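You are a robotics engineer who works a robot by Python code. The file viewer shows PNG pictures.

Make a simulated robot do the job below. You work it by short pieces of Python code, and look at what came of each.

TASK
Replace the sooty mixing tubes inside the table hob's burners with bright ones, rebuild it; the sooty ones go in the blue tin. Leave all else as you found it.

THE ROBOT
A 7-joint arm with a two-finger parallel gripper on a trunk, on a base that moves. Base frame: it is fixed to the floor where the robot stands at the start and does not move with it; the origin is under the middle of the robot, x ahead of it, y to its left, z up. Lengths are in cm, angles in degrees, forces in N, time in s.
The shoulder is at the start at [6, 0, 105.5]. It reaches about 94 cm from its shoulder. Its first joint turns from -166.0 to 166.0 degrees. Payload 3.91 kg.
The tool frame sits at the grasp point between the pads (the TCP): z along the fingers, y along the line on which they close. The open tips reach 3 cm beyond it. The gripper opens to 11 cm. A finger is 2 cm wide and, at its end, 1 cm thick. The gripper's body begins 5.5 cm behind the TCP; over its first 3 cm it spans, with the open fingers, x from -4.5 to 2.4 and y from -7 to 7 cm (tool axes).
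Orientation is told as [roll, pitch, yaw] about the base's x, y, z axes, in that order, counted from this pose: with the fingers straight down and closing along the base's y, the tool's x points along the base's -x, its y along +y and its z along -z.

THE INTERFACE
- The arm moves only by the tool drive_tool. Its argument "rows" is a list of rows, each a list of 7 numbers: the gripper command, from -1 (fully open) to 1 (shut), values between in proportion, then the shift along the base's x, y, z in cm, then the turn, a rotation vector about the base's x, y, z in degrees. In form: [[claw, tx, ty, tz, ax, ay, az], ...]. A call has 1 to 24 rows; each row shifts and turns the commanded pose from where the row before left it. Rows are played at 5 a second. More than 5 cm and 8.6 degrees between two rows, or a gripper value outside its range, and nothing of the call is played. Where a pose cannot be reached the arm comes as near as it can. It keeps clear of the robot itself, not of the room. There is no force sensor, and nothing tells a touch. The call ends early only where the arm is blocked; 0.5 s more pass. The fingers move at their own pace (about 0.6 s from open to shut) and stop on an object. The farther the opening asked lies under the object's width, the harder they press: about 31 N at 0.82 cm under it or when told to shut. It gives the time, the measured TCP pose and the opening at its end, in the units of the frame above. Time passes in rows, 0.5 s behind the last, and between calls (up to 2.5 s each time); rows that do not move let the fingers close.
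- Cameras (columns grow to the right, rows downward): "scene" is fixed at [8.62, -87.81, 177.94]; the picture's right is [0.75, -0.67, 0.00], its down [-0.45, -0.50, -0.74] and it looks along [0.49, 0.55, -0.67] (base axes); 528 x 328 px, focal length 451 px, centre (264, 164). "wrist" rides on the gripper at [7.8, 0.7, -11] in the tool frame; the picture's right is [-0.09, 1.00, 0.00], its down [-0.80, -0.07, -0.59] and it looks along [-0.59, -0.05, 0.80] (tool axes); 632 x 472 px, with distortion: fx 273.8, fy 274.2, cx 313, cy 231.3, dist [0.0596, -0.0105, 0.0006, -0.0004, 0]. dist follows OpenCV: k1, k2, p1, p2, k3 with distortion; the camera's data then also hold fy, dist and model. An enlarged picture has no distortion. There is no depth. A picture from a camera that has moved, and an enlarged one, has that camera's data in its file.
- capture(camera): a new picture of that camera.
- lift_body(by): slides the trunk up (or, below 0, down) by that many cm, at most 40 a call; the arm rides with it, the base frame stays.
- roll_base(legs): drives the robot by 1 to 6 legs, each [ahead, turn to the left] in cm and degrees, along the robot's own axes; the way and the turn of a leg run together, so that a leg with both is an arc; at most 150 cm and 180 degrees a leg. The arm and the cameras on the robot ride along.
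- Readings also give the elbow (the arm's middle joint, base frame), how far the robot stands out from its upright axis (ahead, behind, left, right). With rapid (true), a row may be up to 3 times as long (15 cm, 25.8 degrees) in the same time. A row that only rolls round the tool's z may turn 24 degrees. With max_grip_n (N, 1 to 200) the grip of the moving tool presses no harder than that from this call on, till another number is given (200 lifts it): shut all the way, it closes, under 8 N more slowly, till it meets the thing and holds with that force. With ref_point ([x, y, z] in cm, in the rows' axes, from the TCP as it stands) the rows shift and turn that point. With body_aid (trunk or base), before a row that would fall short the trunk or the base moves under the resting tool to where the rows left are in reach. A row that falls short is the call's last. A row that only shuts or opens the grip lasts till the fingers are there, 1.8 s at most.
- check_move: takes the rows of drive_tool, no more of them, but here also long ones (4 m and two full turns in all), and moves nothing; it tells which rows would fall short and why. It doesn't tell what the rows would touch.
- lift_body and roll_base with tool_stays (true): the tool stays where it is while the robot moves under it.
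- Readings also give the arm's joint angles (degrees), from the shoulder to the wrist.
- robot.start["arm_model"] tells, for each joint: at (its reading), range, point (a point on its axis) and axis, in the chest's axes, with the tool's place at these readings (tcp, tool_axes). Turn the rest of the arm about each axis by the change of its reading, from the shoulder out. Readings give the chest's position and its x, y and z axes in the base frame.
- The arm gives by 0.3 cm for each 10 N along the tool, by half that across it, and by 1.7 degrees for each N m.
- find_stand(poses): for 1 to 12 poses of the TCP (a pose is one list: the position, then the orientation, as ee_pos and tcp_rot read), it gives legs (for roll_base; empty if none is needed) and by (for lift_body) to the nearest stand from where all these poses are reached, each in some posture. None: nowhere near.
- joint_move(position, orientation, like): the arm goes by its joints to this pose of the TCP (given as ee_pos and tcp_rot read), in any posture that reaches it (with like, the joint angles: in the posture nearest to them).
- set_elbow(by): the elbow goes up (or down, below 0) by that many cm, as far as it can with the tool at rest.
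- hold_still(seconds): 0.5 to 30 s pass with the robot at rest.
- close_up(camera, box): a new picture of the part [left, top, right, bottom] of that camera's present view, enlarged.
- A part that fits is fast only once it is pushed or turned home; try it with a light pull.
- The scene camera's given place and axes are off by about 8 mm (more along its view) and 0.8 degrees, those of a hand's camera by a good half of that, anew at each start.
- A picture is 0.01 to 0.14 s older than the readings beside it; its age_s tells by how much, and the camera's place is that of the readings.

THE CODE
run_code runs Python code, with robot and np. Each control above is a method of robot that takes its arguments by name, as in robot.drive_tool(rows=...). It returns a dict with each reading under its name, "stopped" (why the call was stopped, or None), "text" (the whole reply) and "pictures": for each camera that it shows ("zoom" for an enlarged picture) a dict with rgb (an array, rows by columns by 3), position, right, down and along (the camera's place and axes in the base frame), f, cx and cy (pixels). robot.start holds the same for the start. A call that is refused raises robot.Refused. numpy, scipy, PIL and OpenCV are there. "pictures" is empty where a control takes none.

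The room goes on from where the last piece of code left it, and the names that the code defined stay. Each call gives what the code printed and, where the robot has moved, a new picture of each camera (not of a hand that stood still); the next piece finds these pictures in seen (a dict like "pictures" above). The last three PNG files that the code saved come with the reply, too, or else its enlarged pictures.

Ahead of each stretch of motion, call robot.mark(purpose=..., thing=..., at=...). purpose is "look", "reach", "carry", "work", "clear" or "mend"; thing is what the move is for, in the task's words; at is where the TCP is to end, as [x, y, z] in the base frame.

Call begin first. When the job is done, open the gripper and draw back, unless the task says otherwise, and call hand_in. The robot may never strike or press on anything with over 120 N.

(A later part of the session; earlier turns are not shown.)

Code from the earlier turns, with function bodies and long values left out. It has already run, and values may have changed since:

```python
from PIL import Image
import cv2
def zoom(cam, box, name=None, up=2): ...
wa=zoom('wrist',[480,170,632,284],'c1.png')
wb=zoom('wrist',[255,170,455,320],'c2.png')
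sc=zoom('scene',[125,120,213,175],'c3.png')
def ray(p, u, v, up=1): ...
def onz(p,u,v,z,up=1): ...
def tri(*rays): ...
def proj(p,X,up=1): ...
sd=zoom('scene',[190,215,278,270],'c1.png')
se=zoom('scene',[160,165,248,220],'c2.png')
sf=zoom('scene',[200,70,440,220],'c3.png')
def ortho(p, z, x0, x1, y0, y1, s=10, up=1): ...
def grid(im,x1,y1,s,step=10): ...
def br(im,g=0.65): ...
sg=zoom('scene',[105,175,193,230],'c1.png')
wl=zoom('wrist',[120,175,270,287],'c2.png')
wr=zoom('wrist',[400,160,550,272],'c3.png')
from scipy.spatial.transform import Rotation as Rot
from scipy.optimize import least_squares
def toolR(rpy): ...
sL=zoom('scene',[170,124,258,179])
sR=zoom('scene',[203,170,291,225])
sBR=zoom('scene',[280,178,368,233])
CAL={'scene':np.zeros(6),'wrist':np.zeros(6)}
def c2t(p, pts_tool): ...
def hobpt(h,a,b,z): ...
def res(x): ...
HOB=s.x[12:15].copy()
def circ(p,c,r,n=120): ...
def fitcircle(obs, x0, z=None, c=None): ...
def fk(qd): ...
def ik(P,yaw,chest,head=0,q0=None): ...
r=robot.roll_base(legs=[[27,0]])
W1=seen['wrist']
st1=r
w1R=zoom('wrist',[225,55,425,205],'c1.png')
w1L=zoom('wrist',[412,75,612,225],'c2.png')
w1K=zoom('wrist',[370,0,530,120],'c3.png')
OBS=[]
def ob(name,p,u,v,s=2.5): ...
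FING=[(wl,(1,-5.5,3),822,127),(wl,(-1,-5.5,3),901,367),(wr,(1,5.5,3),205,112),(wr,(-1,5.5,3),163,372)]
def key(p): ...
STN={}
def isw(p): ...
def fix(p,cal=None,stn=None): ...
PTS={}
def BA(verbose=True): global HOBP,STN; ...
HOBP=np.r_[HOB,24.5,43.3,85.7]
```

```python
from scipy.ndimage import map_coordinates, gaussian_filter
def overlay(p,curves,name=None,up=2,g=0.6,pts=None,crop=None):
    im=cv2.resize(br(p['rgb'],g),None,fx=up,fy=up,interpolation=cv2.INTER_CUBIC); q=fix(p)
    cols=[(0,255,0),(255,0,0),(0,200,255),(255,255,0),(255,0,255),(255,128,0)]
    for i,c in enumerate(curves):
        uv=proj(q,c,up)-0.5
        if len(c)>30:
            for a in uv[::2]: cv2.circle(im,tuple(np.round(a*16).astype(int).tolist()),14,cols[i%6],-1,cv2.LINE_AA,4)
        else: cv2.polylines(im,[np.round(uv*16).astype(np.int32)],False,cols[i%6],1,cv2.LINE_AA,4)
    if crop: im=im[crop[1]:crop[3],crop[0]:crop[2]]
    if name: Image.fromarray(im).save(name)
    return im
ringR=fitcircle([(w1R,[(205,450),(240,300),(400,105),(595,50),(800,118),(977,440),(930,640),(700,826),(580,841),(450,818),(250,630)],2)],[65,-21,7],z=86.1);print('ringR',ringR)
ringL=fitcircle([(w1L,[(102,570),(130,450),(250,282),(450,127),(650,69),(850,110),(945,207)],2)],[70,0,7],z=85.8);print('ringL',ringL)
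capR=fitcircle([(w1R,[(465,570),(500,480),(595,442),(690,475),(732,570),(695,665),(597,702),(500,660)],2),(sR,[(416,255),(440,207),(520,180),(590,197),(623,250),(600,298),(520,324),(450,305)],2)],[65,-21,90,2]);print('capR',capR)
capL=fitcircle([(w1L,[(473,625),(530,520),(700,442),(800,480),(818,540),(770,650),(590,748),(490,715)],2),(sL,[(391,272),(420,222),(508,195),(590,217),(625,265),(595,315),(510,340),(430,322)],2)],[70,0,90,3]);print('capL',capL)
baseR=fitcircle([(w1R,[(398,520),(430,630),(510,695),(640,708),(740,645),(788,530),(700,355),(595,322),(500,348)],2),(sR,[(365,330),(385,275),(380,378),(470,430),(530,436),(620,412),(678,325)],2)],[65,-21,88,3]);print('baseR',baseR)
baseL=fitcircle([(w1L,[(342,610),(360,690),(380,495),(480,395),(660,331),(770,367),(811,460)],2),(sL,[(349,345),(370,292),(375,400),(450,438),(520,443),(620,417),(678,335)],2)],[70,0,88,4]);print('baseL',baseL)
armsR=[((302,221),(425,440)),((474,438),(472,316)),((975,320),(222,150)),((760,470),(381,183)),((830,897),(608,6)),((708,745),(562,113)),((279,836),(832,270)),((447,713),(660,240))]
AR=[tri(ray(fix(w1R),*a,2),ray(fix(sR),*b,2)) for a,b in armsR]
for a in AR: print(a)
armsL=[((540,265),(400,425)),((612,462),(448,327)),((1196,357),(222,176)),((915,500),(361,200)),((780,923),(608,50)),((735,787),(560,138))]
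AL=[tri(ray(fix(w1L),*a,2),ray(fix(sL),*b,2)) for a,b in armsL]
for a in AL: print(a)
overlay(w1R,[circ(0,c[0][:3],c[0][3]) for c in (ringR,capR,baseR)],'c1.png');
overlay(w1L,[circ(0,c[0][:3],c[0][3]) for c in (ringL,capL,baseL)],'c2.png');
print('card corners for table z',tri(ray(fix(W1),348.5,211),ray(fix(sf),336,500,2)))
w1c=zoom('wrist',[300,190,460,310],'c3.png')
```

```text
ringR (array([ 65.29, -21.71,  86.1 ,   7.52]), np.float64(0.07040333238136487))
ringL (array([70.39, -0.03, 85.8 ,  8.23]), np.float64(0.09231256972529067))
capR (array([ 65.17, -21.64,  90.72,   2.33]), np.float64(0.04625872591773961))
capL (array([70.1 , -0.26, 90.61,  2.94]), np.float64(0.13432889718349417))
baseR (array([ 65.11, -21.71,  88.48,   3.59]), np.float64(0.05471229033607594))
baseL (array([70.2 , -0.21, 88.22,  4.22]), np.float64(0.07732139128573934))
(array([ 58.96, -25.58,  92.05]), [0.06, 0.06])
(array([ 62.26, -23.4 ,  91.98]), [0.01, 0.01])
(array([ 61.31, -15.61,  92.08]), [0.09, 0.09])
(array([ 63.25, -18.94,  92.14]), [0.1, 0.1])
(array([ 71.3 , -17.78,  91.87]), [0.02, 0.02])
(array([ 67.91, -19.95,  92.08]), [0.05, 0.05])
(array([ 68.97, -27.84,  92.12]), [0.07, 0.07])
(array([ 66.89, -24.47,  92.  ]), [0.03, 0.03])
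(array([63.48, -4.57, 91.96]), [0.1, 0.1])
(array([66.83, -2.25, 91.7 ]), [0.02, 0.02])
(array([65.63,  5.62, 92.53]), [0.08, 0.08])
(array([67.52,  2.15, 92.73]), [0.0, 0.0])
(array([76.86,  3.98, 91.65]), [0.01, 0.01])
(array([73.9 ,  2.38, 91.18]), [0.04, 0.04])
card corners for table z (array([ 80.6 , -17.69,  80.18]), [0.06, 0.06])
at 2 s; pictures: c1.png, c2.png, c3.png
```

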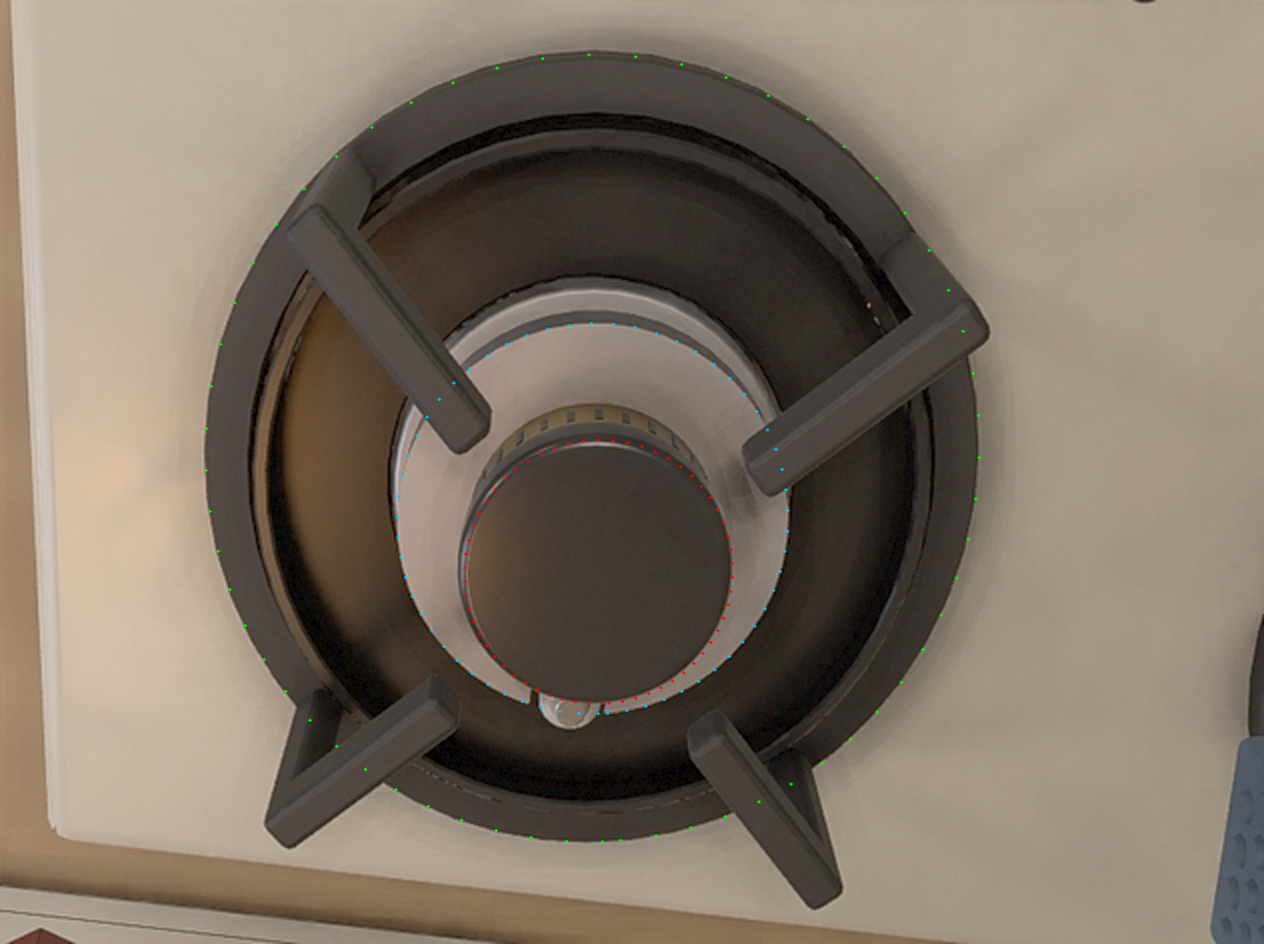

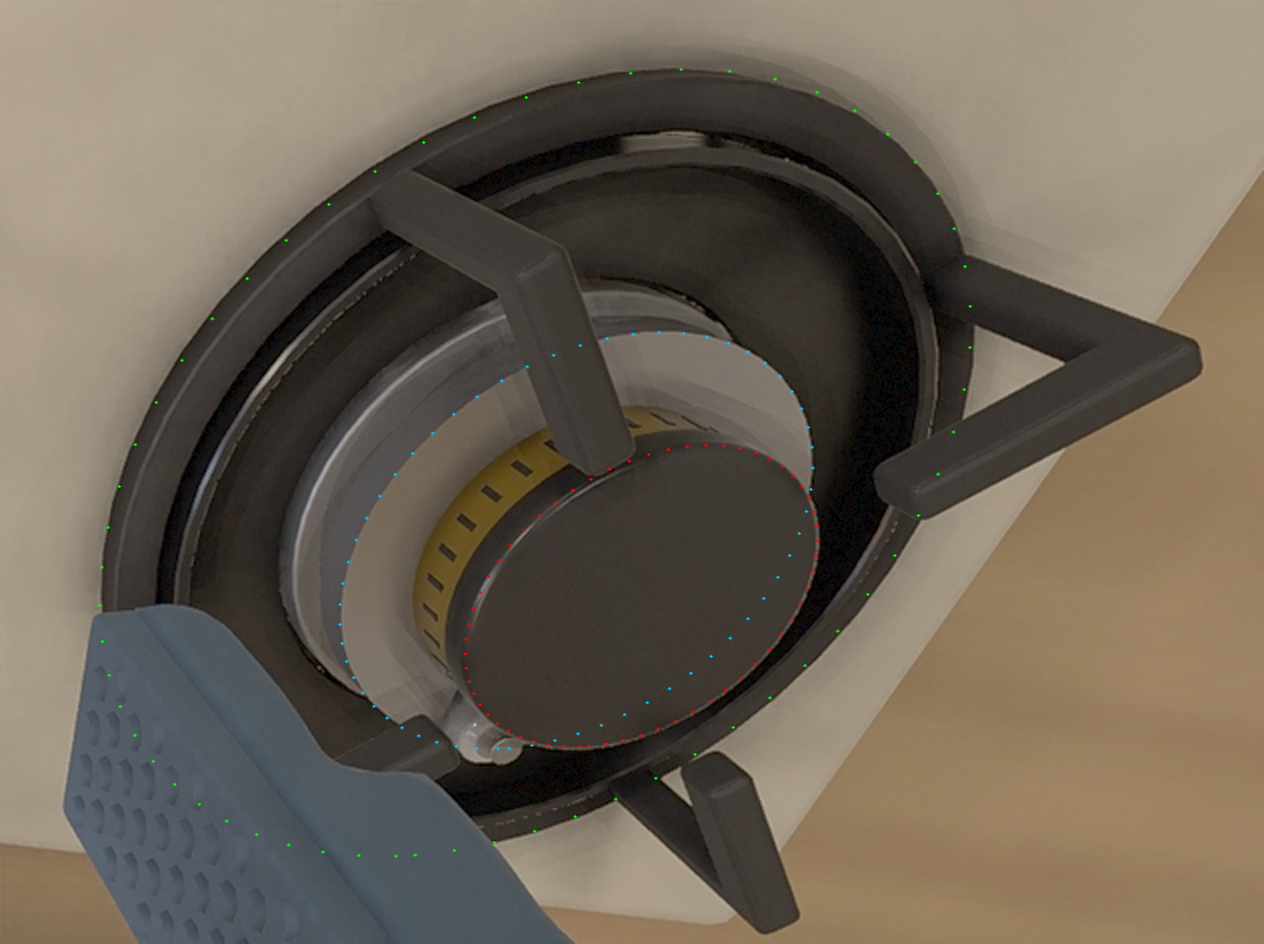

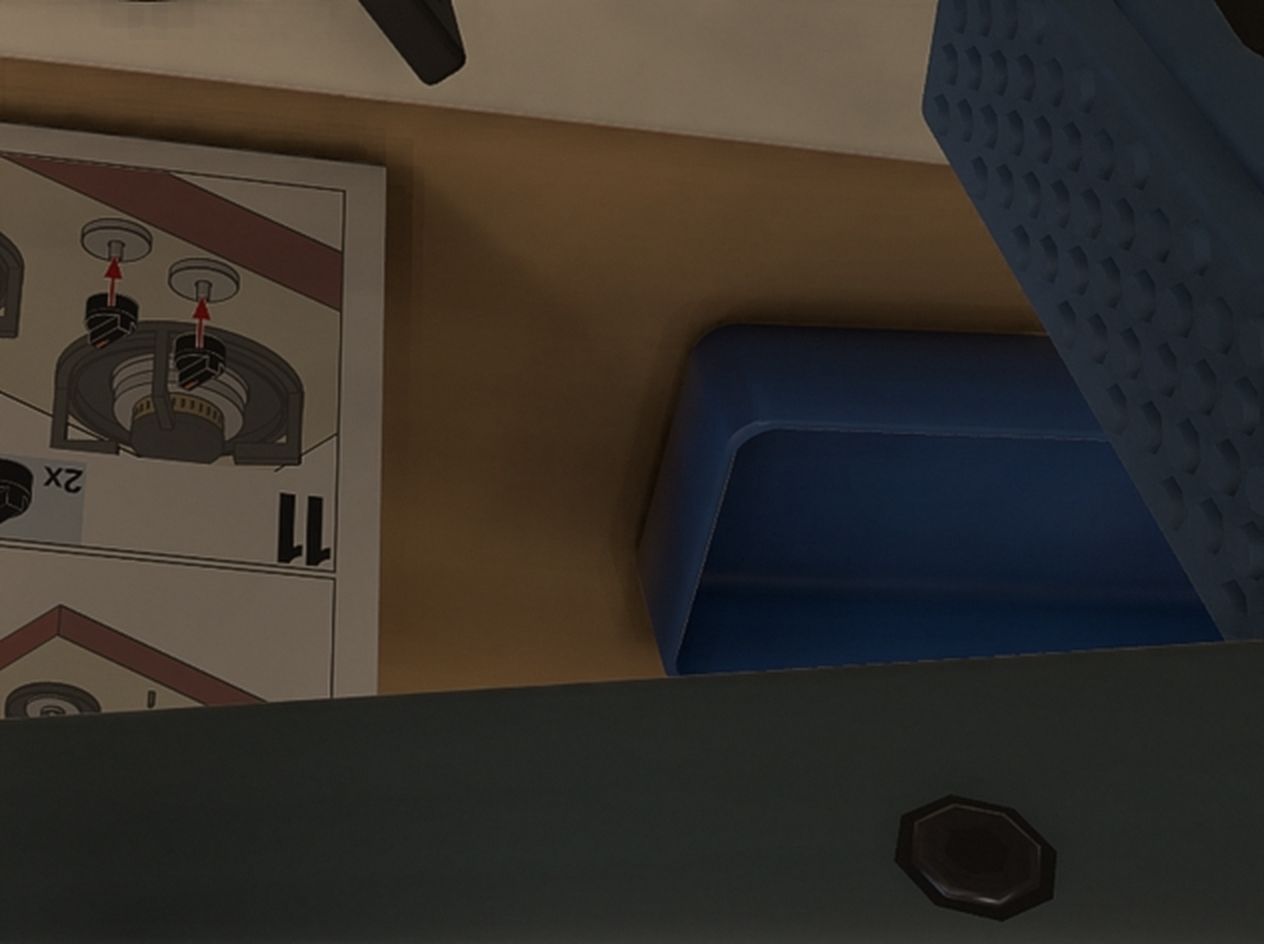

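```python
def claw(w): return float(np.clip(1-2*w/11,-1,1))
CMD={'p':np.array(st1['ee_pos'],float),'yaw':-0.2,'w':11.0}
def plan(wps,v=20,acc=35,blend=4,wmax=40):
    """wps: list of dict(p=, yaw=, w=, v=(speed cap on the leg to it), b=blend radius). returns sampled states"""
    P=[CMD['p'].copy()];Y=[CMD['yaw']];G=[CMD['w']];V=[v];B=[0]
    for w in wps:
        P.append(np.array(w['p'],float));Y.append(w.get('yaw',Y[-1]));G.append(w.get('w',G[-1]));V.append(w.get('v',v));B.append(w.get('b',blend))
    S=[np.r_[p,y,g] for p,y,g in zip(P,Y,G)]; n=len(S)
    L=[max(np.linalg.norm(P[i+1]-P[i]),1e-6) for i in range(n-1)]
    pts=[];vl=[];cur=S[0]
    for i in range(1,n):
        b=0 if i==n-1 else min(B[i],L[i-1]*(0.5 if i>1 else 0.95),L[i]*(0.5 if i<n-2 else 0.95))
        a=S[i]+(S[i-1]-S[i])*b/L[i-1]
        m=max(2,int(np.linalg.norm((a-cur)[:3])/0.05))
        for t in np.linspace(0,1,m,endpoint=False): pts.append(cur+(a-cur)*t); vl.append(V[i])
        if b>0:
            c=S[i]+(S[i+1]-S[i])*b/L[i]
            m=max(3,int(2*b/0.05))
            for t in np.linspace(0,1,m,endpoint=False): pts.append((1-t)**2*a+2*t*(1-t)*S[i]+t*t*c); vl.append(V[i]*(1-t)+V[i+1]*t)
            cur=c
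        else: cur=a
    pts.append(S[-1]);vl.append(0); pts=np.array(pts);vl=np.array(vl,float)
    ds=np.maximum(np.linalg.norm(np.diff(pts[:,:3],axis=0),axis=1),1e-7)
    T=np.diff(pts[:,:3],axis=0)/ds[:,None]
    k=np.r_[0,np.linalg.norm(np.diff(T,axis=0),axis=1)/np.maximum(ds[1:],0.02),0]
    vl=np.minimum(vl,np.sqrt(acc*1.3/np.maximum(k,1e-6)))
    dy=np.r_[np.abs(np.diff(pts[:,3]))/ds,0]; vl=np.minimum(vl,wmax/np.maximum(dy,1e-6))
    vl[0]=0
    for i in range(1,len(vl)): vl[i]=min(vl[i],np.sqrt(vl[i-1]**2+2*acc*ds[i-1]))
    for i in range(len(vl)-2,-1,-1): vl[i]=min(vl[i],np.sqrt(vl[i+1]**2+2*acc*ds[i]))
    t=np.r_[0,np.cumsum(2*ds/np.maximum(vl[1:]+vl[:-1],1e-6))]
    N=max(1,int(np.ceil(t[-1]/0.2)))
    ts=np.linspace(0,t[-1],N+1)[1:]
    return np.array([np.interp(ts,t,pts[:,j]) for j in range(5)]).T
def torows(st):
    prev=np.r_[CMD['p'],CMD['yaw'],CMD['w']]; rows=[]
    for s_ in st:
        d=s_-prev; rows.append([claw(s_[4]),*[float(x) for x in d[:3]],0.,0.,float(d[3])]); prev=s_
    return rows
LOG=[]
def play(st,**kw):
    global last
    st=np.array(st,float)
    for i in range(0,len(st),24):
        part=st[i:i+24]
        last=robot.drive_tool(rows=torows(part),**kw)
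        CMD.update(p=part[-1,:3].copy(),yaw=float(part[-1,3]),w=float(part[-1,4]))
        LOG.append((dict(CMD),last['ee_pos'],last['tcp_rot']))
        print('n',len(part),'t',last['t'],'cmd',CMD['p'],round(CMD['yaw'],1),'ee',last['ee_pos'],last['tcp_rot'],'err',np.array(last['ee_pos'])-CMD['p'],'grip',last['grip_width'],'stopped',last['stopped'])
        if last['stopped']: print(last['text']); raise RuntimeError('stopped')
    return last
def go(wps,pre=None,post=None,kw={},**k):
    st=list(plan(wps,**k))
    if pre: st=[np.r_[CMD['p'],CMD['yaw'],w] for w in pre]+st
    if post: st=st+[np.r_[st[-1][:4],w] for w in post]
    return play(st,**kw)
def grip(w,n=1,**kw): return play([np.r_[CMD['p'],CMD['yaw'],w]]*n,**kw)
def U2(a): return np.array([np.cos(np.radians(a)),np.sin(np.radians(a)),0.])
gR=np.array([65.12,-21.70,0])+6.1*U2(32.3); gR[2]=91.8
robot.mark(purpose='reach',thing='pan support of the right burner',at=gR.tolist())
wps=[dict(p=gR+[0,0,10],yaw=32.3,w=3.5),dict(p=gR+[0,0,5.5])]
print(robot.check_move(rows=torows(plan(wps)))['text'])
r=go(wps); print(r['text'])
```

```text
every row is in reach
n 8 t 4.3 cmd [ 70.28 -18.44  97.3 ] 32.3 ee [70.22, -18.42, 97.45] [-0.2, -0.1, 32.4] err [-0.06  0.02  0.15] grip 3.52 stopped None
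t: 4.3
ee_pos: [70.22, -18.42, 97.45]
tcp_rot: [-0.2, -0.1, 32.4]
grip_width: 3.52
joint angles: [35.4, 17.2, 10.7, 119.7, -4.6, 43.2, -54.3]
elbow: [45.58, -8.07, 140.76]
joints allow a turn about the tool's z of: [290.0, -170.0]
trunk travel left (down, up): [-50.0, 11.0]
robot x, y, heading: [26.7, 0.05, -0.3]
stands out: [49.0, 25.0, 25.8, 25.8]
chest position: [26.99, -0.07, 105.43]
chest axes: [[1.0, -0.0033, 0.0], [0.0033, 1.0, 0.0], [0.0, 0.0, 1.0]]
at 4 s; pictures: scene, wrist
```

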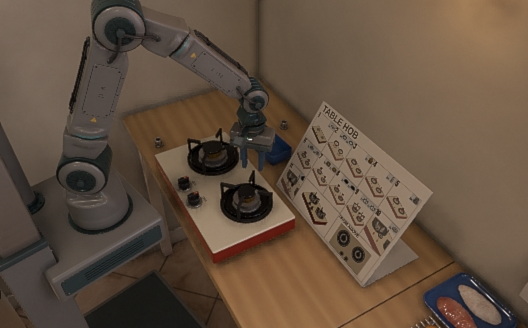

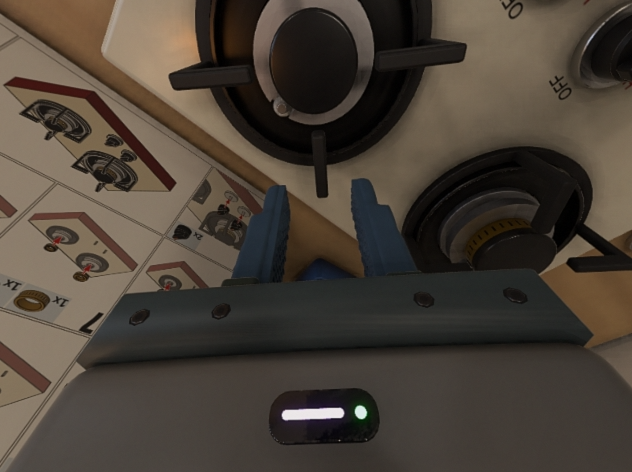

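```python
W2=seen['wrist']
w2a=zoom('wrist',[160,0,480,240]); w2b=zoom('wrist',[490,0,632,106],'c2.png')
def armline(c,a,r0,r1,z,hw=0.4):
    u=U2(a);n=U2(a+90);c=np.array([c[0],c[1],z])
    return np.array([c+r0*u+hw*n,c+r1*u+hw*n,c+r1*u-hw*n,c+r0*u-hw*n,c+r0*u+hw*n])
overlay(w2a,[circ(0,c[0][:3],c[0][3]) for c in (ringR,capR,baseR)]+[armline((65.12,-21.7),32.3+90*i,3.2,7.5,92.0) for i in range(4)],'c1.png');
s2=zoom('scene',[210,135,298,190],'c3.png')
```

```text
at 4 s; pictures: c2.png, c1.png, c3.png
```

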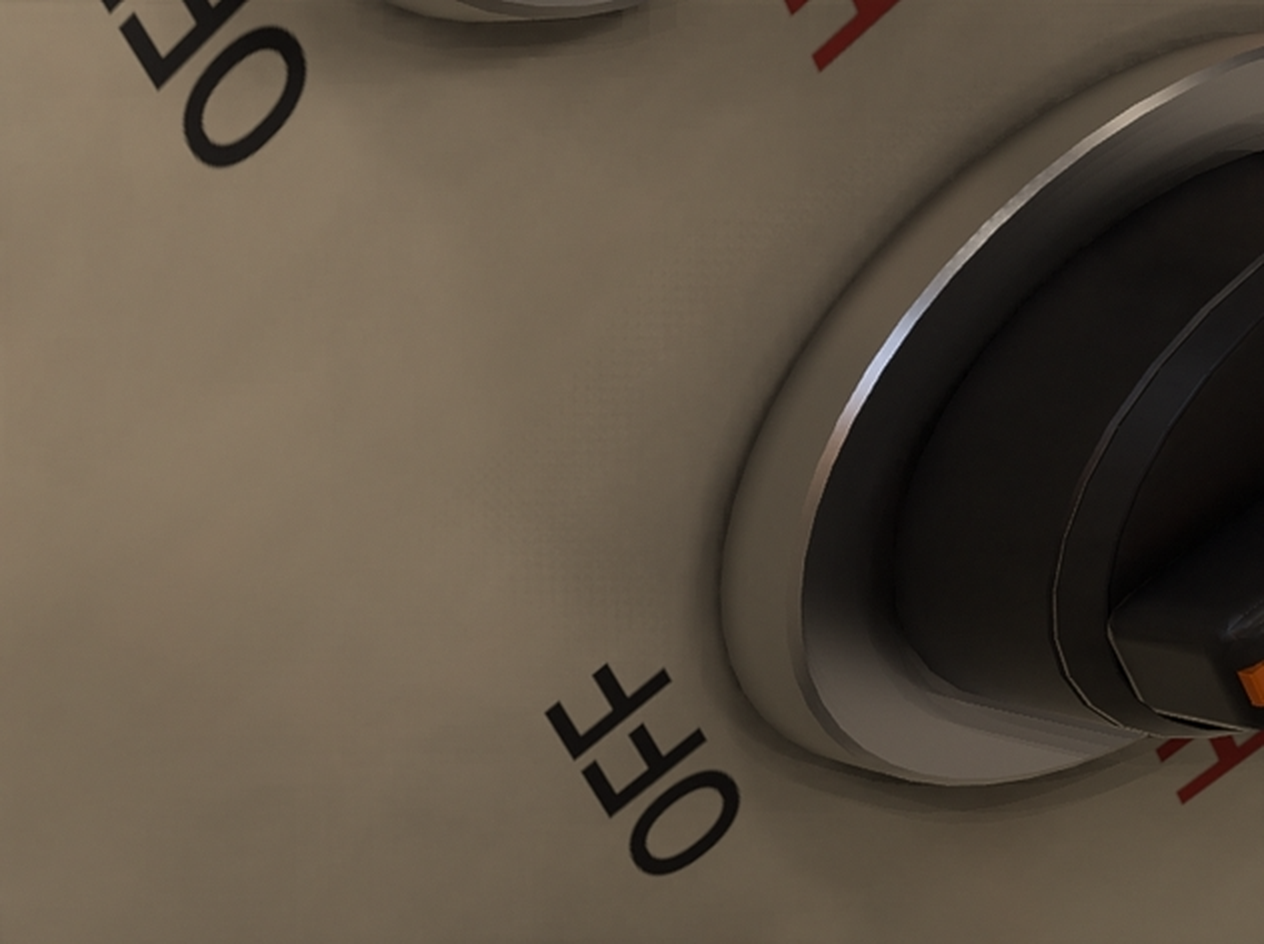

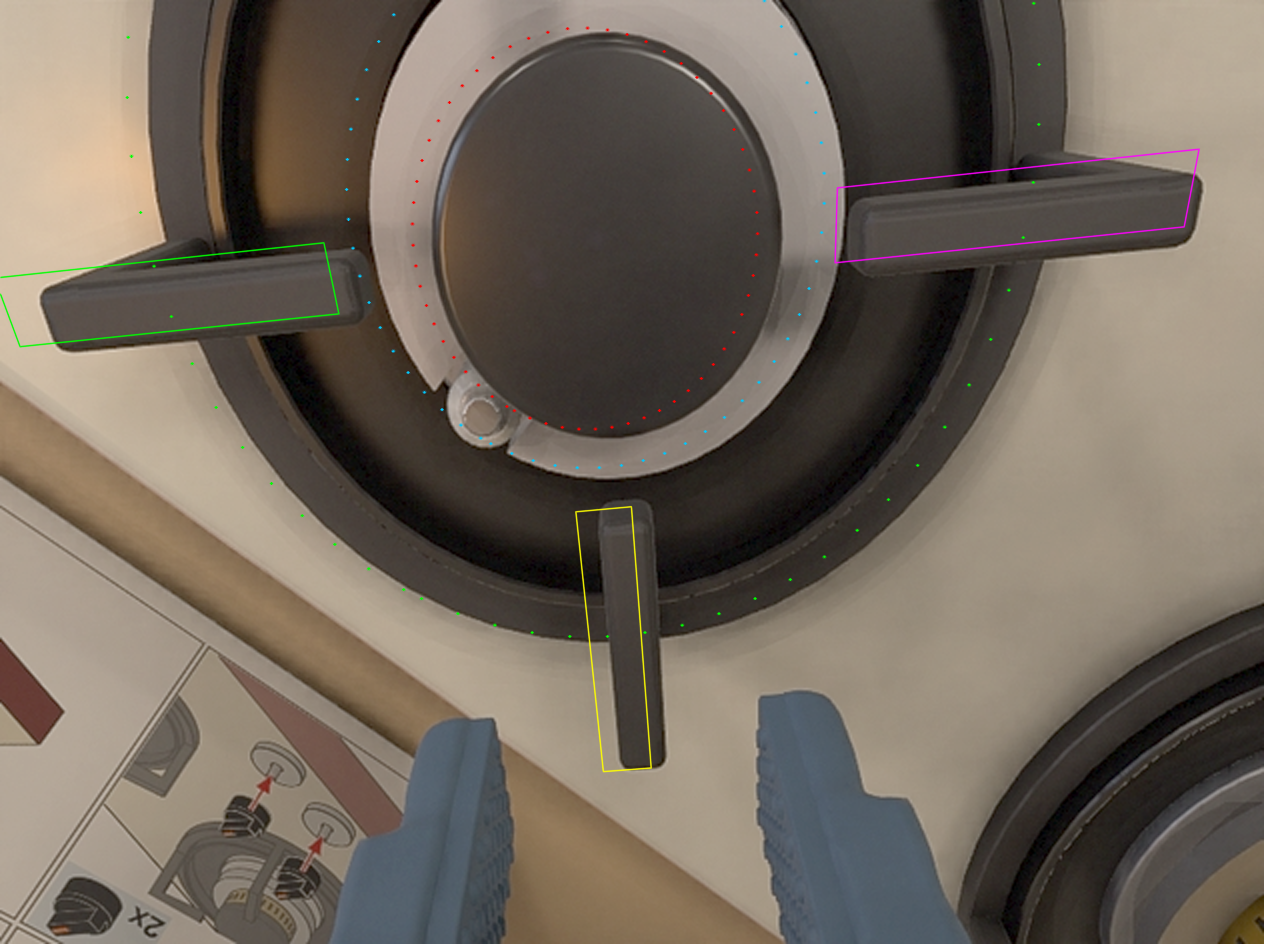

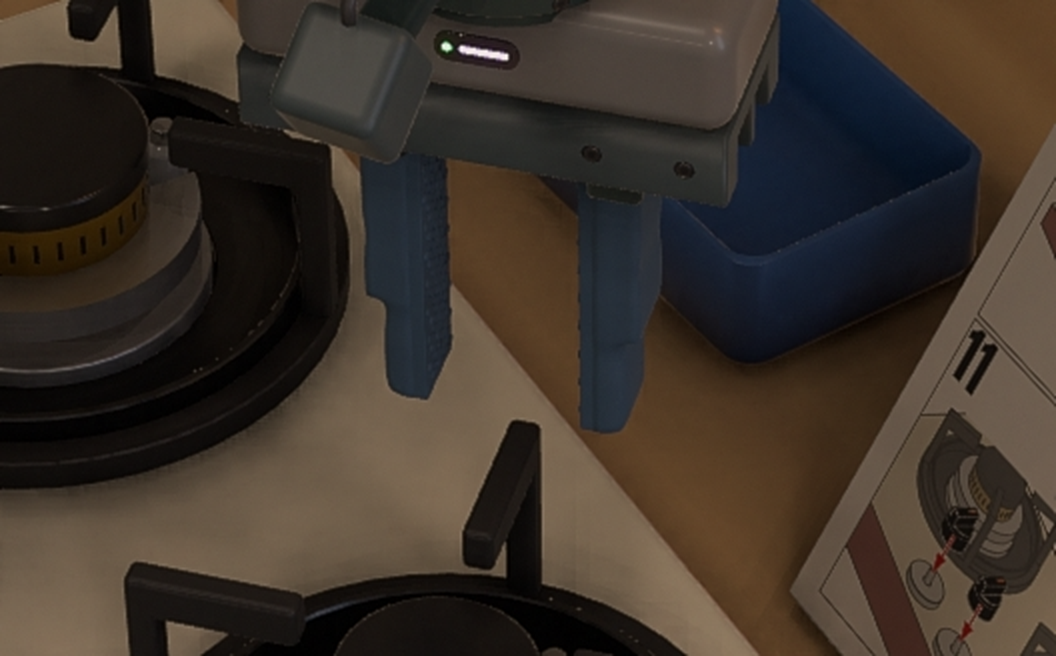

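```python
ob('T_OR',w2b,245,96,4);ob('T_OL',w2b,684,822,4);ob('T_FL',w2b,546,714,4);ob('igR',w2a,481,416,2)
ob('card',w2a,205,645,2);ob('card',w1c,386,167,2);ob('card',s2,792,592,2);ob('card',sR,875,174,2)
FING+= [(w2a,(1,-1.76,3),494,719),(w2a,(1,1.76,3),759,696)]
SF=[(sg,wl,(1,5.5,3),207,209,5),(sg,wl,(1,-5.5,3),529,548,7),(s2,w2a,(1,1.76,3),431,399,4),(s2,w2a,(1,-1.76,3),582,429,4)]
CIRC={'capR':[(w1R,[(465,570),(500,480),(595,442),(690,475),(732,570),(695,665),(597,702),(500,660)]),(sR,[(416,255),(440,207),(520,180),(590,197),(623,250),(600,298),(520,324),(450,305)]),(w2a,[(439,230),(480,100),(606,38),(730,100),(779,240),(730,385),(605,437),(490,380)])],
'baseR':[(w1R,[(398,520),(430,630),(510,695),(640,708),(740,645),(788,530),(700,355),(595,322),(500,348)]),(sR,[(365,330),(385,275),(380,378),(470,430),(530,436),(620,412),(678,325)]),(w2a,[(370,200),(400,58),(400,330),(520,459),(605,479),(720,440),(810,330),(845,190),(810,45)])]}
CV={'capR':capR[0],'baseR':baseR[0]}
def rays(q,uv,up=2):
    uv=np.array(uv,float)/up
    return q['along']+((uv[:,0]-q['cx'])/q['f'])[:,None]*q['right']+((uv[:,1]-q['cy'])/q['f'])[:,None]*q['down']
def BA(verbose=True):
    global STN,HOBP
    names=sorted({o[0] for o in OBS if o[0][0]!='h'}); cn=sorted(CIRC)
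    keys=sorted({key(o[1]) for o in OBS if isw(o[1])}|{key(p) for c in CIRC.values() for p,_ in c if isw(p)})
    init=[]
    for n in names:
        rs=[ray(fix(o[1]),o[2],o[3],2) for o in OBS if o[0]==n]
        init.append(PTS[n] if n in PTS else tri(*rs)[0])
    x0=np.r_[CAL['scene'],CAL['wrist'],HOBP,0.96,np.zeros(6*len(keys)),np.ravel(init),np.ravel([CV[c] for c in cn])]
    def un(x):
        cal={'scene':x[:6],'wrist':x[6:12]}; h=x[12:18]; pw=x[18]
        stn={k:x[19+6*i:25+6*i] for i,k in enumerate(keys)}; j=19+6*len(keys)
        P=dict(zip(names,x[j:j+3*len(names)].reshape(-1,3))); C=dict(zip(cn,x[j+3*len(names):].reshape(-1,4)))
        for n,(a,b) in dict(hFL=(-1,1),hFR=(-1,-1),hBL=(1,1),hBR=(1,-1)).items(): P[n]=hobpt(h,a*h[3]/2,b*h[4]/2,h[5])
        return cal,h,pw,stn,P,C
    def f(x):
        cal,h,pw,stn,P,C=un(x); r=[]; cache={}
        def F(p):
            if id(p) not in cache: cache[id(p)]=fix(p,cal,stn)
            return cache[id(p)]
        for n,p,u,v,s_ in OBS: r.extend((proj(F(p),P[n],2)[0]-(u,v))/s_)
        for p,t,u,v in FING: r.extend((proj(fix(p,cal,{}),c2t(p,(t[0]*pw,t[1],t[2])),2)[0]-(u,v))/5)
        for p,pw_,t,u,v,s_ in SF: r.extend((proj(F(p),c2t(pw_,(t[0]*pw,t[1],t[2])),2)[0]-(u,v))/s_)
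        for c in cn:
            for p,uv in CIRC[c]:
                q=F(p); d=rays(q,uv); t=(C[c][2]-q['position'][2])/d[:,2]; X=q['position']+d*t[:,None]
                r.extend((np.hypot(X[:,0]-C[c][0],X[:,1]-C[c][1])-C[c][3])/0.06)
        for n in names:
            if n.startswith('T_'): r.append((P[n][2]-h[5])/0.03)
        r.append((P['kRi'][2]-P['kLi'][2])/0.03)
        for k in keys: r.extend(stn[k][:3]/0.05); r.extend(stn[k][3:]/0.1)
        r.extend(x[:3]/0.8); r.extend(x[3:6]/0.8); r.extend(x[6:9]/0.4); r.extend(x[9:12]/0.45); r.append((pw-0.97)/0.04)
        return np.array(r)
    s_=least_squares(f,x0,loss='soft_l1',f_scale=1.5,max_nfev=25)
    cal,h,pw,stn,P,C=un(s_.x); CAL.update(cal); STN=stn; HOBP=h; PTS.update(P); CV.update(C)
    sd_=np.sqrt(np.diag(np.linalg.pinv(s_.jac.T@s_.jac)))
    if verbose:
        print('cost',s_.cost,'n',len(s_.fun)-len(x0)); print(cal,sd_[:12]); print('hob',h,sd_[12:18],pw); print({k:v for k,v in P.items()}); print(C); print('stn',[v for v in stn.values()])
        print([(o[0],s_.fun[2*i:2*i+2].round(1).tolist()) for i,o in enumerate(OBS) if np.abs(s_.fun[2*i:2*i+2]).max()>1.5])
        j=2*len(OBS); print('fing',s_.fun[j:j+2*len(FING)+2*len(SF)].round(1))
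BA()
f2=fix(w2a)
for z in (91.9,92.1): print([onz(f2,*uv,z,2) for uv in [(642,767),(627,523),(1192,208),(868,235),(52,320),(348,290)]])
print('tips',c2t(w2a,(0,0,3)))
```

```text
cost 313.59722955153086 n 122
{'scene': array([ 0.68, -0.12,  0.74,  0.49,  0.93,  0.01]), 'wrist': array([-0.44, -0.13,  0.33, -0.19,  0.1 ,  0.06])} [0.35 0.31 0.28 0.15 0.16 0.15 0.05 0.05 0.05 0.17 0.15 0.13]
hob [ 64.51 -10.22 -12.7   24.47  43.19  85.92] [0.08 0.09 0.17 0.09 0.15 0.1 ] 0.960721602502016
{'T_FL': array([59.08, -6.14, 85.92]), 'T_FR': array([ 57.46, -13.16,  85.92]), 'T_H': array([55.18, -8.23, 85.92]), 'T_OL': array([59.09, -4.44, 85.91]), 'T_OR': array([ 57.5 , -11.45,  85.92]), 'card': array([ 73.28, -24.58,  90.35]), 'igL': array([73.49, -0.85, 89.72]), 'igR': array([ 68.01, -22.09,  89.85]), 'kLi': array([56.33, -4.54, 89.57]), 'kLo': array([57.58, -4.73, 89.49]), 'kRi': array([ 54.73, -11.52,  89.56]), 'kRo': array([ 55.96, -11.77,  89.52]), 'tubeL': array([64.56, 23.85, 82.23]), 'hFL': array([57.33, 13.53, 85.92]), 'hFR': array([ 47.83, -28.6 ,  85.92]), 'hBL': array([81.19,  8.15, 85.92]), 'hBR': array([ 71.69, -33.98,  85.92])}
{'baseR': array([ 65.04, -21.44,  88.61,   3.58]), 'capR': array([ 65.1 , -21.38,  90.87,   2.32])}
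stn [array([ 0.02,  0.  ,  0.03, -0.02, -0.07,  0.01]), array([-0.  ,  0.11, -0.01,  0.13,  0.03, -0.03]), array([-0.01, -0.02, -0.01, -0.04,  0.02,  0.07])]
[('card', [7.2, -0.9]), ('card', [-189.1, -1.3])]
fing [-0.  -0.2 -0.1  0.1 -0.4  0.1 -0.2  0.2  0.8 -0.4 -0.7  0.   0.5 -0.2 -0.1 -0.5 -0.3 -0.  -1.3 -0.6]
[array([ 71.31, -17.49,  91.9 ]), array([ 67.85, -19.62,  91.9 ]), array([ 61.2 , -15.23,  91.9 ]), array([ 63.29, -18.63,  91.9 ]), array([ 69.  , -27.56,  91.9 ]), array([ 66.88, -24.23,  91.9 ])]
[array([ 71.21, -17.55,  92.1 ]), array([ 67.8 , -19.66,  92.1 ]), array([ 61.22, -15.32,  92.1 ]), array([ 63.29, -18.67,  92.1 ]), array([ 68.93, -27.49,  92.1 ]), array([ 66.84, -24.21,  92.1 ])]
tips [ 70.18 -18.34  94.43]
at 4 s; pictures: none, as the robot has not moved
```

```python
OBS=[o for o in OBS if not(o[0]=='card' and o[1] is w2a)]; PTS.pop('card')
BA()
f2=fix(w2a)
for z in (92.1,92.25): 
    A=np.array([onz(f2,*uv,z,2) for uv in [(642,767),(627,523),(1192,208),(868,235),(52,320),(348,290)]]); print(A, A[2:].mean(0), np.degrees(np.arctan2(*(A[2]-A[4])[1::-1]))-90)
# table height: front edge line of table, tube foot
print('tube L foot', fitcircle([(wa,[(701,603),(720,575),(770,551),(820,542),(850,552)],2),(sc,[(353,310),(375,329),(405,334),(440,326),(465,300)],2)],[80,1.4],c=PTS['tubeL'][:2]))
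print('tube L top', fitcircle([(wa,[(799,690),(820,650),(890,627),(924,645),(900,688),(830,711)],2),(sc,[(355,231),(375,211),(400,207),(441,228),(420,250),(380,252)],2)],[64,23,82,1.4]))
```

```text
cost 19.32857108776704 n 120
{'scene': array([ 0.84, -0.03,  0.9 ,  0.52,  0.85,  0.1 ]), 'wrist': array([-0.45, -0.15,  0.31, -0.25,  0.1 ,  0.08])} [0.34 0.31 0.28 0.15 0.16 0.15 0.05 0.05 0.05 0.16 0.15 0.13]
hob [ 64.51 -10.19 -12.72  24.45  43.21  85.93] [0.08 0.09 0.16 0.09 0.14 0.1 ] 0.9612731845496979
{'T_FL': array([59.08, -6.12, 85.93]), 'T_FR': array([ 57.47, -13.14,  85.93]), 'T_H': array([55.18, -8.22, 85.93]), 'T_OL': array([59.09, -4.42, 85.92]), 'T_OR': array([ 57.5 , -11.44,  85.93]), 'card': array([ 80.36, -17.41,  80.48]), 'igL': array([73.51, -0.79, 89.69]), 'igR': array([ 68.  , -22.09,  89.87]), 'kLi': array([56.33, -4.53, 89.59]), 'kLo': array([57.57, -4.72, 89.51]), 'kRi': array([ 54.73, -11.51,  89.58]), 'kRo': array([ 55.96, -11.75,  89.53]), 'tubeL': array([64.53, 23.82, 82.31]), 'hFL': array([57.34, 13.57, 85.93]), 'hFR': array([ 47.83, -28.58,  85.93]), 'hBL': array([81.19,  8.19, 85.93]), 'hBR': array([ 71.68, -33.96,  85.93])}
{'baseR': array([ 65.04, -21.43,  88.61,   3.58]), 'capR': array([ 65.09, -21.37,  90.87,   2.32])}
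stn [array([ 0.01,  0.  ,  0.02, -0.01, -0.05,  0.02]), array([-0.01,  0.13, -0.  ,  0.1 ,  0.01,  0.02]), array([-0.01, -0.03,  0.01, -0.03,  0.02,  0.01])]
[]
fing [ 0.2 -0.1  0.1  0.1 -0.7  0.1 -0.5  0.2  0.8 -0.4 -0.7  0.   0.   0.  -0.4 -0.4 -0.2 -0.2 -1.1 -0.9]
[[ 71.23 -17.56  92.1 ]
 [ 67.8  -19.67  92.1 ]
 [ 61.21 -15.31  92.1 ]
 [ 63.28 -18.68  92.1 ]
 [ 68.92 -27.52  92.1 ]
 [ 66.83 -24.23  92.1 ]] [ 65.06 -21.43  92.1 ] 32.26521294950203
[[ 71.15 -17.6   92.25]
 [ 67.76 -19.69  92.25]
 [ 61.23 -15.38  92.25]
 [ 63.28 -18.71  92.25]
 [ 68.87 -27.47  92.25]
 [ 66.8  -24.21  92.25]] [ 65.05 -21.44  92.25] 32.26521294950203
tube L foot (array([64.53, 23.82, 79.79,  1.59]), np.float64(0.1053015489603204))
tube L top (array([64.56, 23.83, 82.3 ,  1.19]), np.float64(0.13512205157010837))
at 4 s; pictures: none, as the robot has not moved
```

```python
CR=np.array([65.05,-21.43,0]); gR=CR+6.15*U2(32.3); gR[2]=91.9
robot.mark(purpose='reach',thing='pan support of the right burner',at=gR.tolist())
go([dict(p=gR,w=3.0,v=9)],post=[1.5,0])
print(last['grip_width'])
sRg=zoom('scene',[203,170,291,225],'c1.png'); wRg=zoom('wrist',[160,0,480,240],'c2.png')
```

```text
n 7 t 6.6 cmd [ 70.25 -18.14  91.9 ] 32.3 ee [70.12, -18.17, 91.89] [-0.1, -0.1, 32.4] err [-0.13 -0.03 -0.01] grip 0.77 stopped None
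0.77
at 7 s; pictures: scene, wrist, c1.png, c2.png
```

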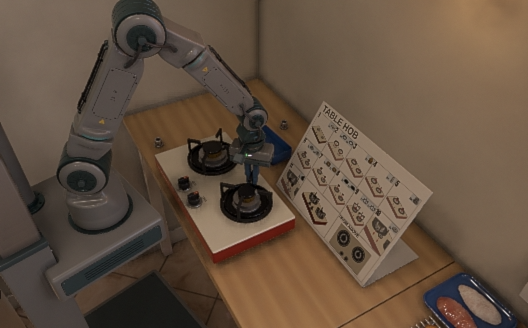

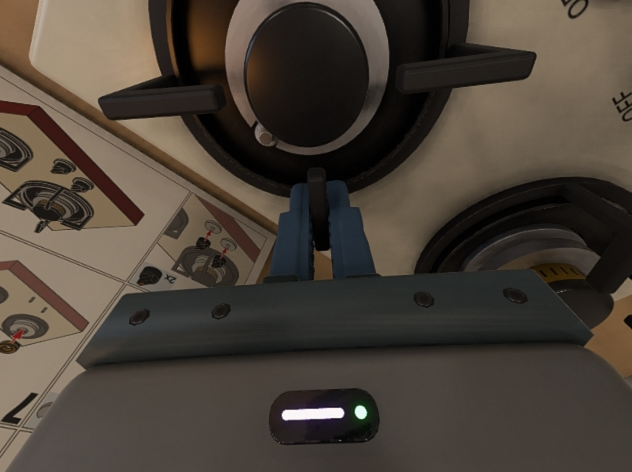

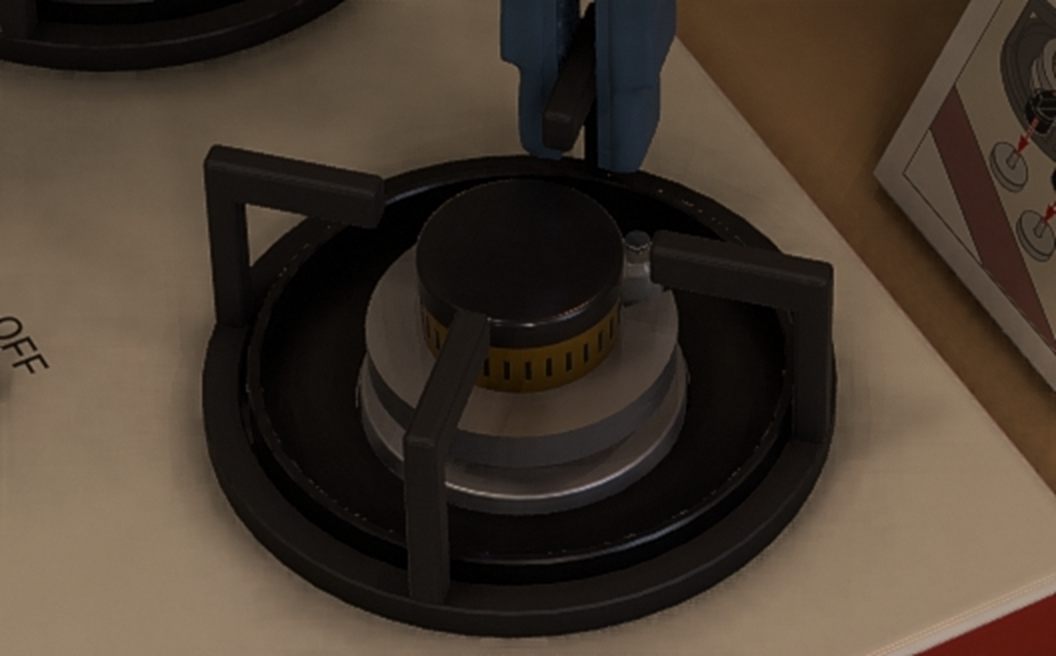

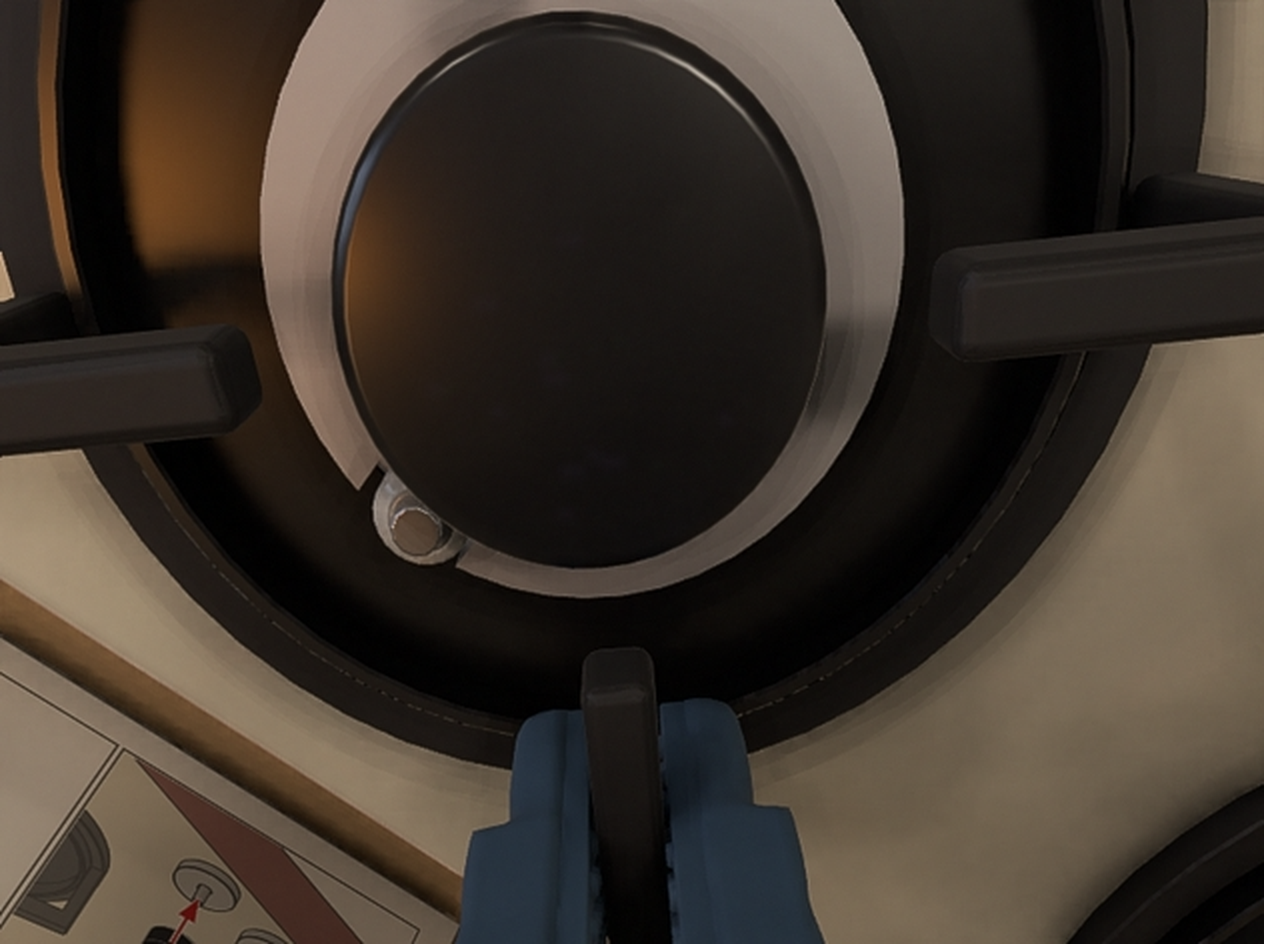

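```python
gR_ee=np.array(last['ee_pos']); gR_cmd=CMD['p'].copy()
parkR=np.array([58.5,-51,0])+6.15*U2(32.3); parkR[2]=91.9-6.0
robot.mark(purpose='carry',thing='pan support of the right burner',at=parkR.tolist())
go([dict(p=gR_cmd+[0,0,2],v=5,b=0),dict(p=gR_cmd+[0,0,7.5],v=12)])
s3=zoom('scene',[190,150,310,225],'c1.png'); w3=zoom('wrist',[160,0,480,240],'c2.png')
```

```text
n 6 t 8.1 cmd [ 70.25 -18.14  99.4 ] 32.3 ee [70.15, -18.07, 99.39] [0.1, -0.2, 32.2] err [-0.1   0.07 -0.01] grip 0.77 stopped None
at 8 s; pictures: scene, wrist, c1.png, c2.png
```

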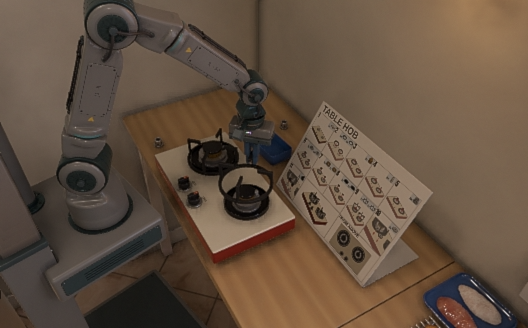

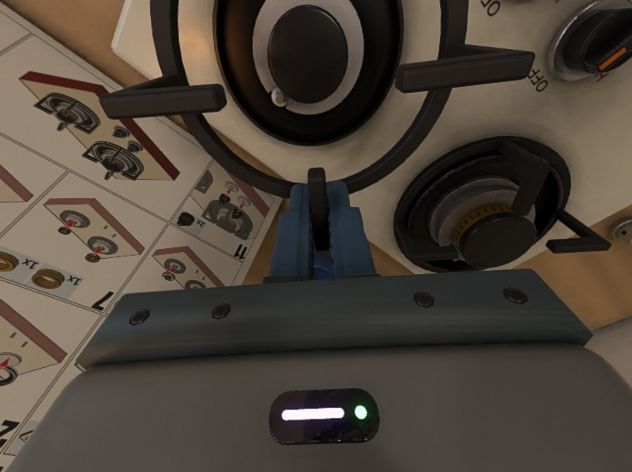

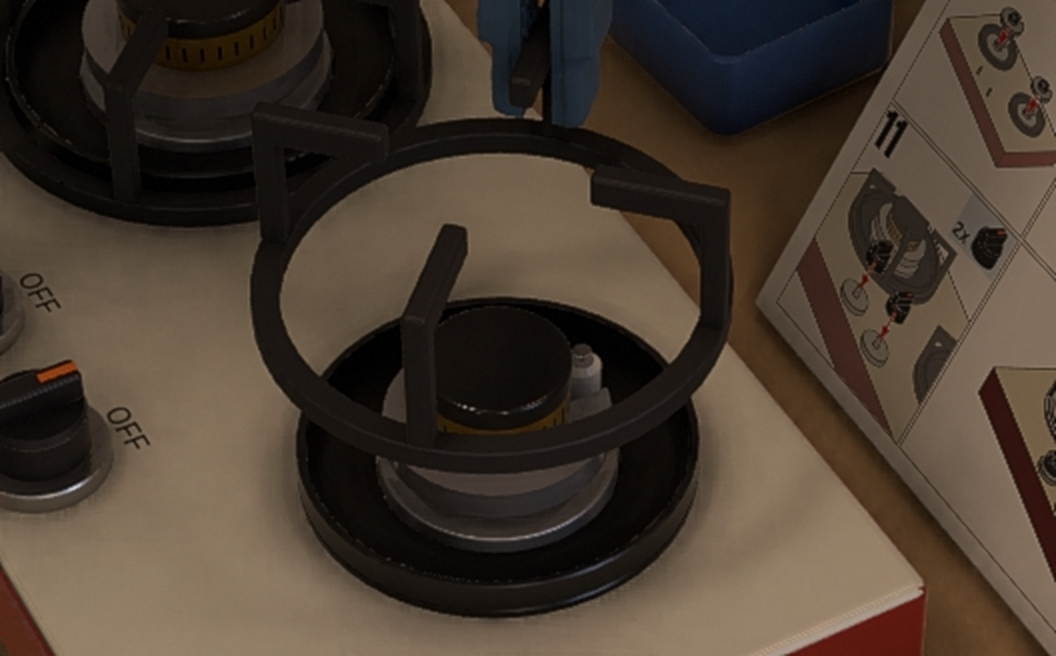

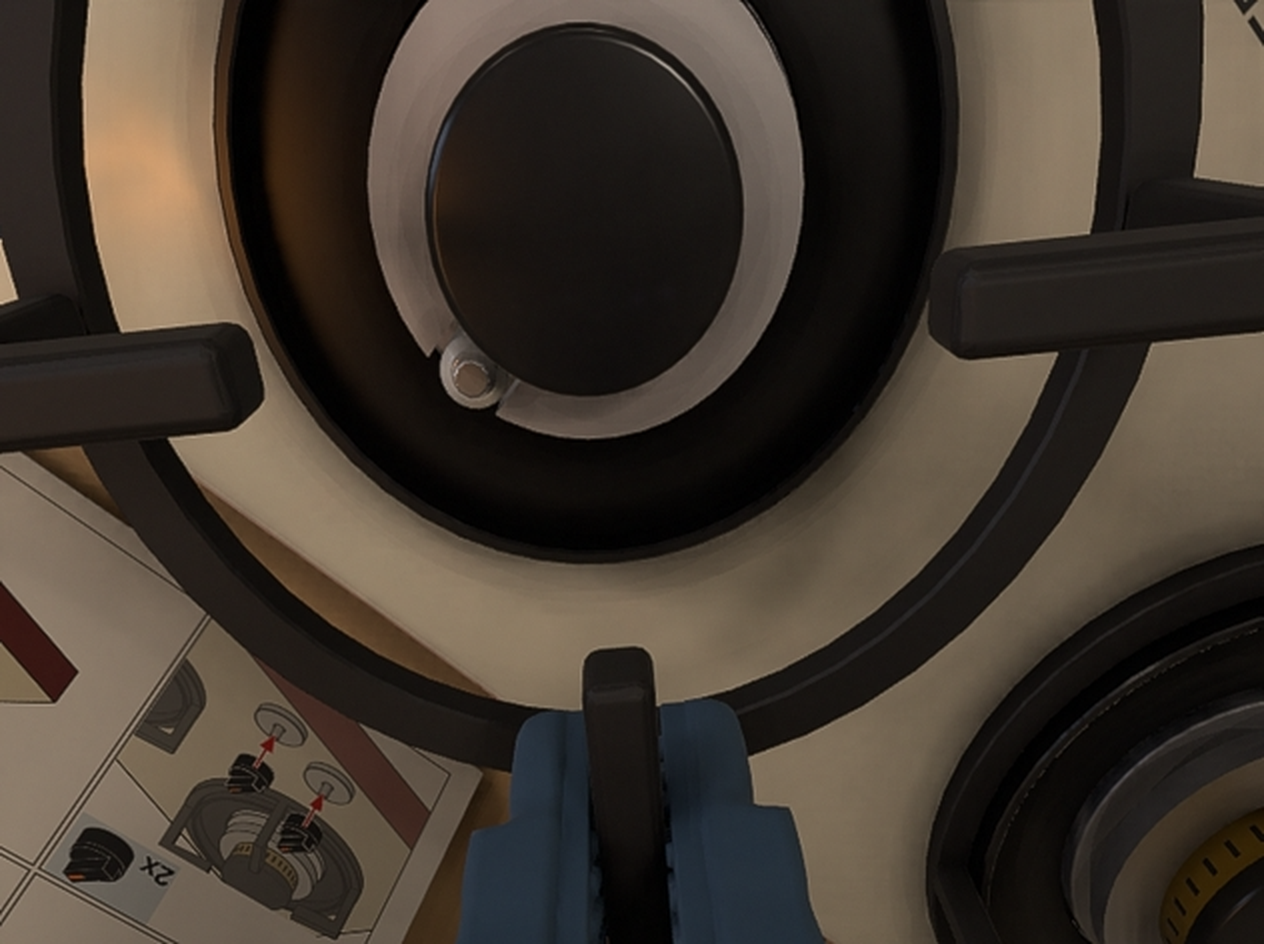

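```python
go([dict(p=parkR+[0,0,13.0],b=7),dict(p=parkR+[0,0,1.2],b=0,v=14),dict(p=parkR,v=3)])
s4=zoom('scene',[250,235,370,310],'c1.png'); w4=zoom('wrist',[160,0,480,240],'c2.png')
```

```text
n 16 t 11.8 cmd [ 63.7  -47.71  85.9 ] 32.3 ee [63.7, -47.67, 86.11] [0.0, 0.9, 32.3] err [0.   0.04 0.21] grip 0.77 stopped None
at 12 s; pictures: scene, wrist, c1.png, c2.png
```

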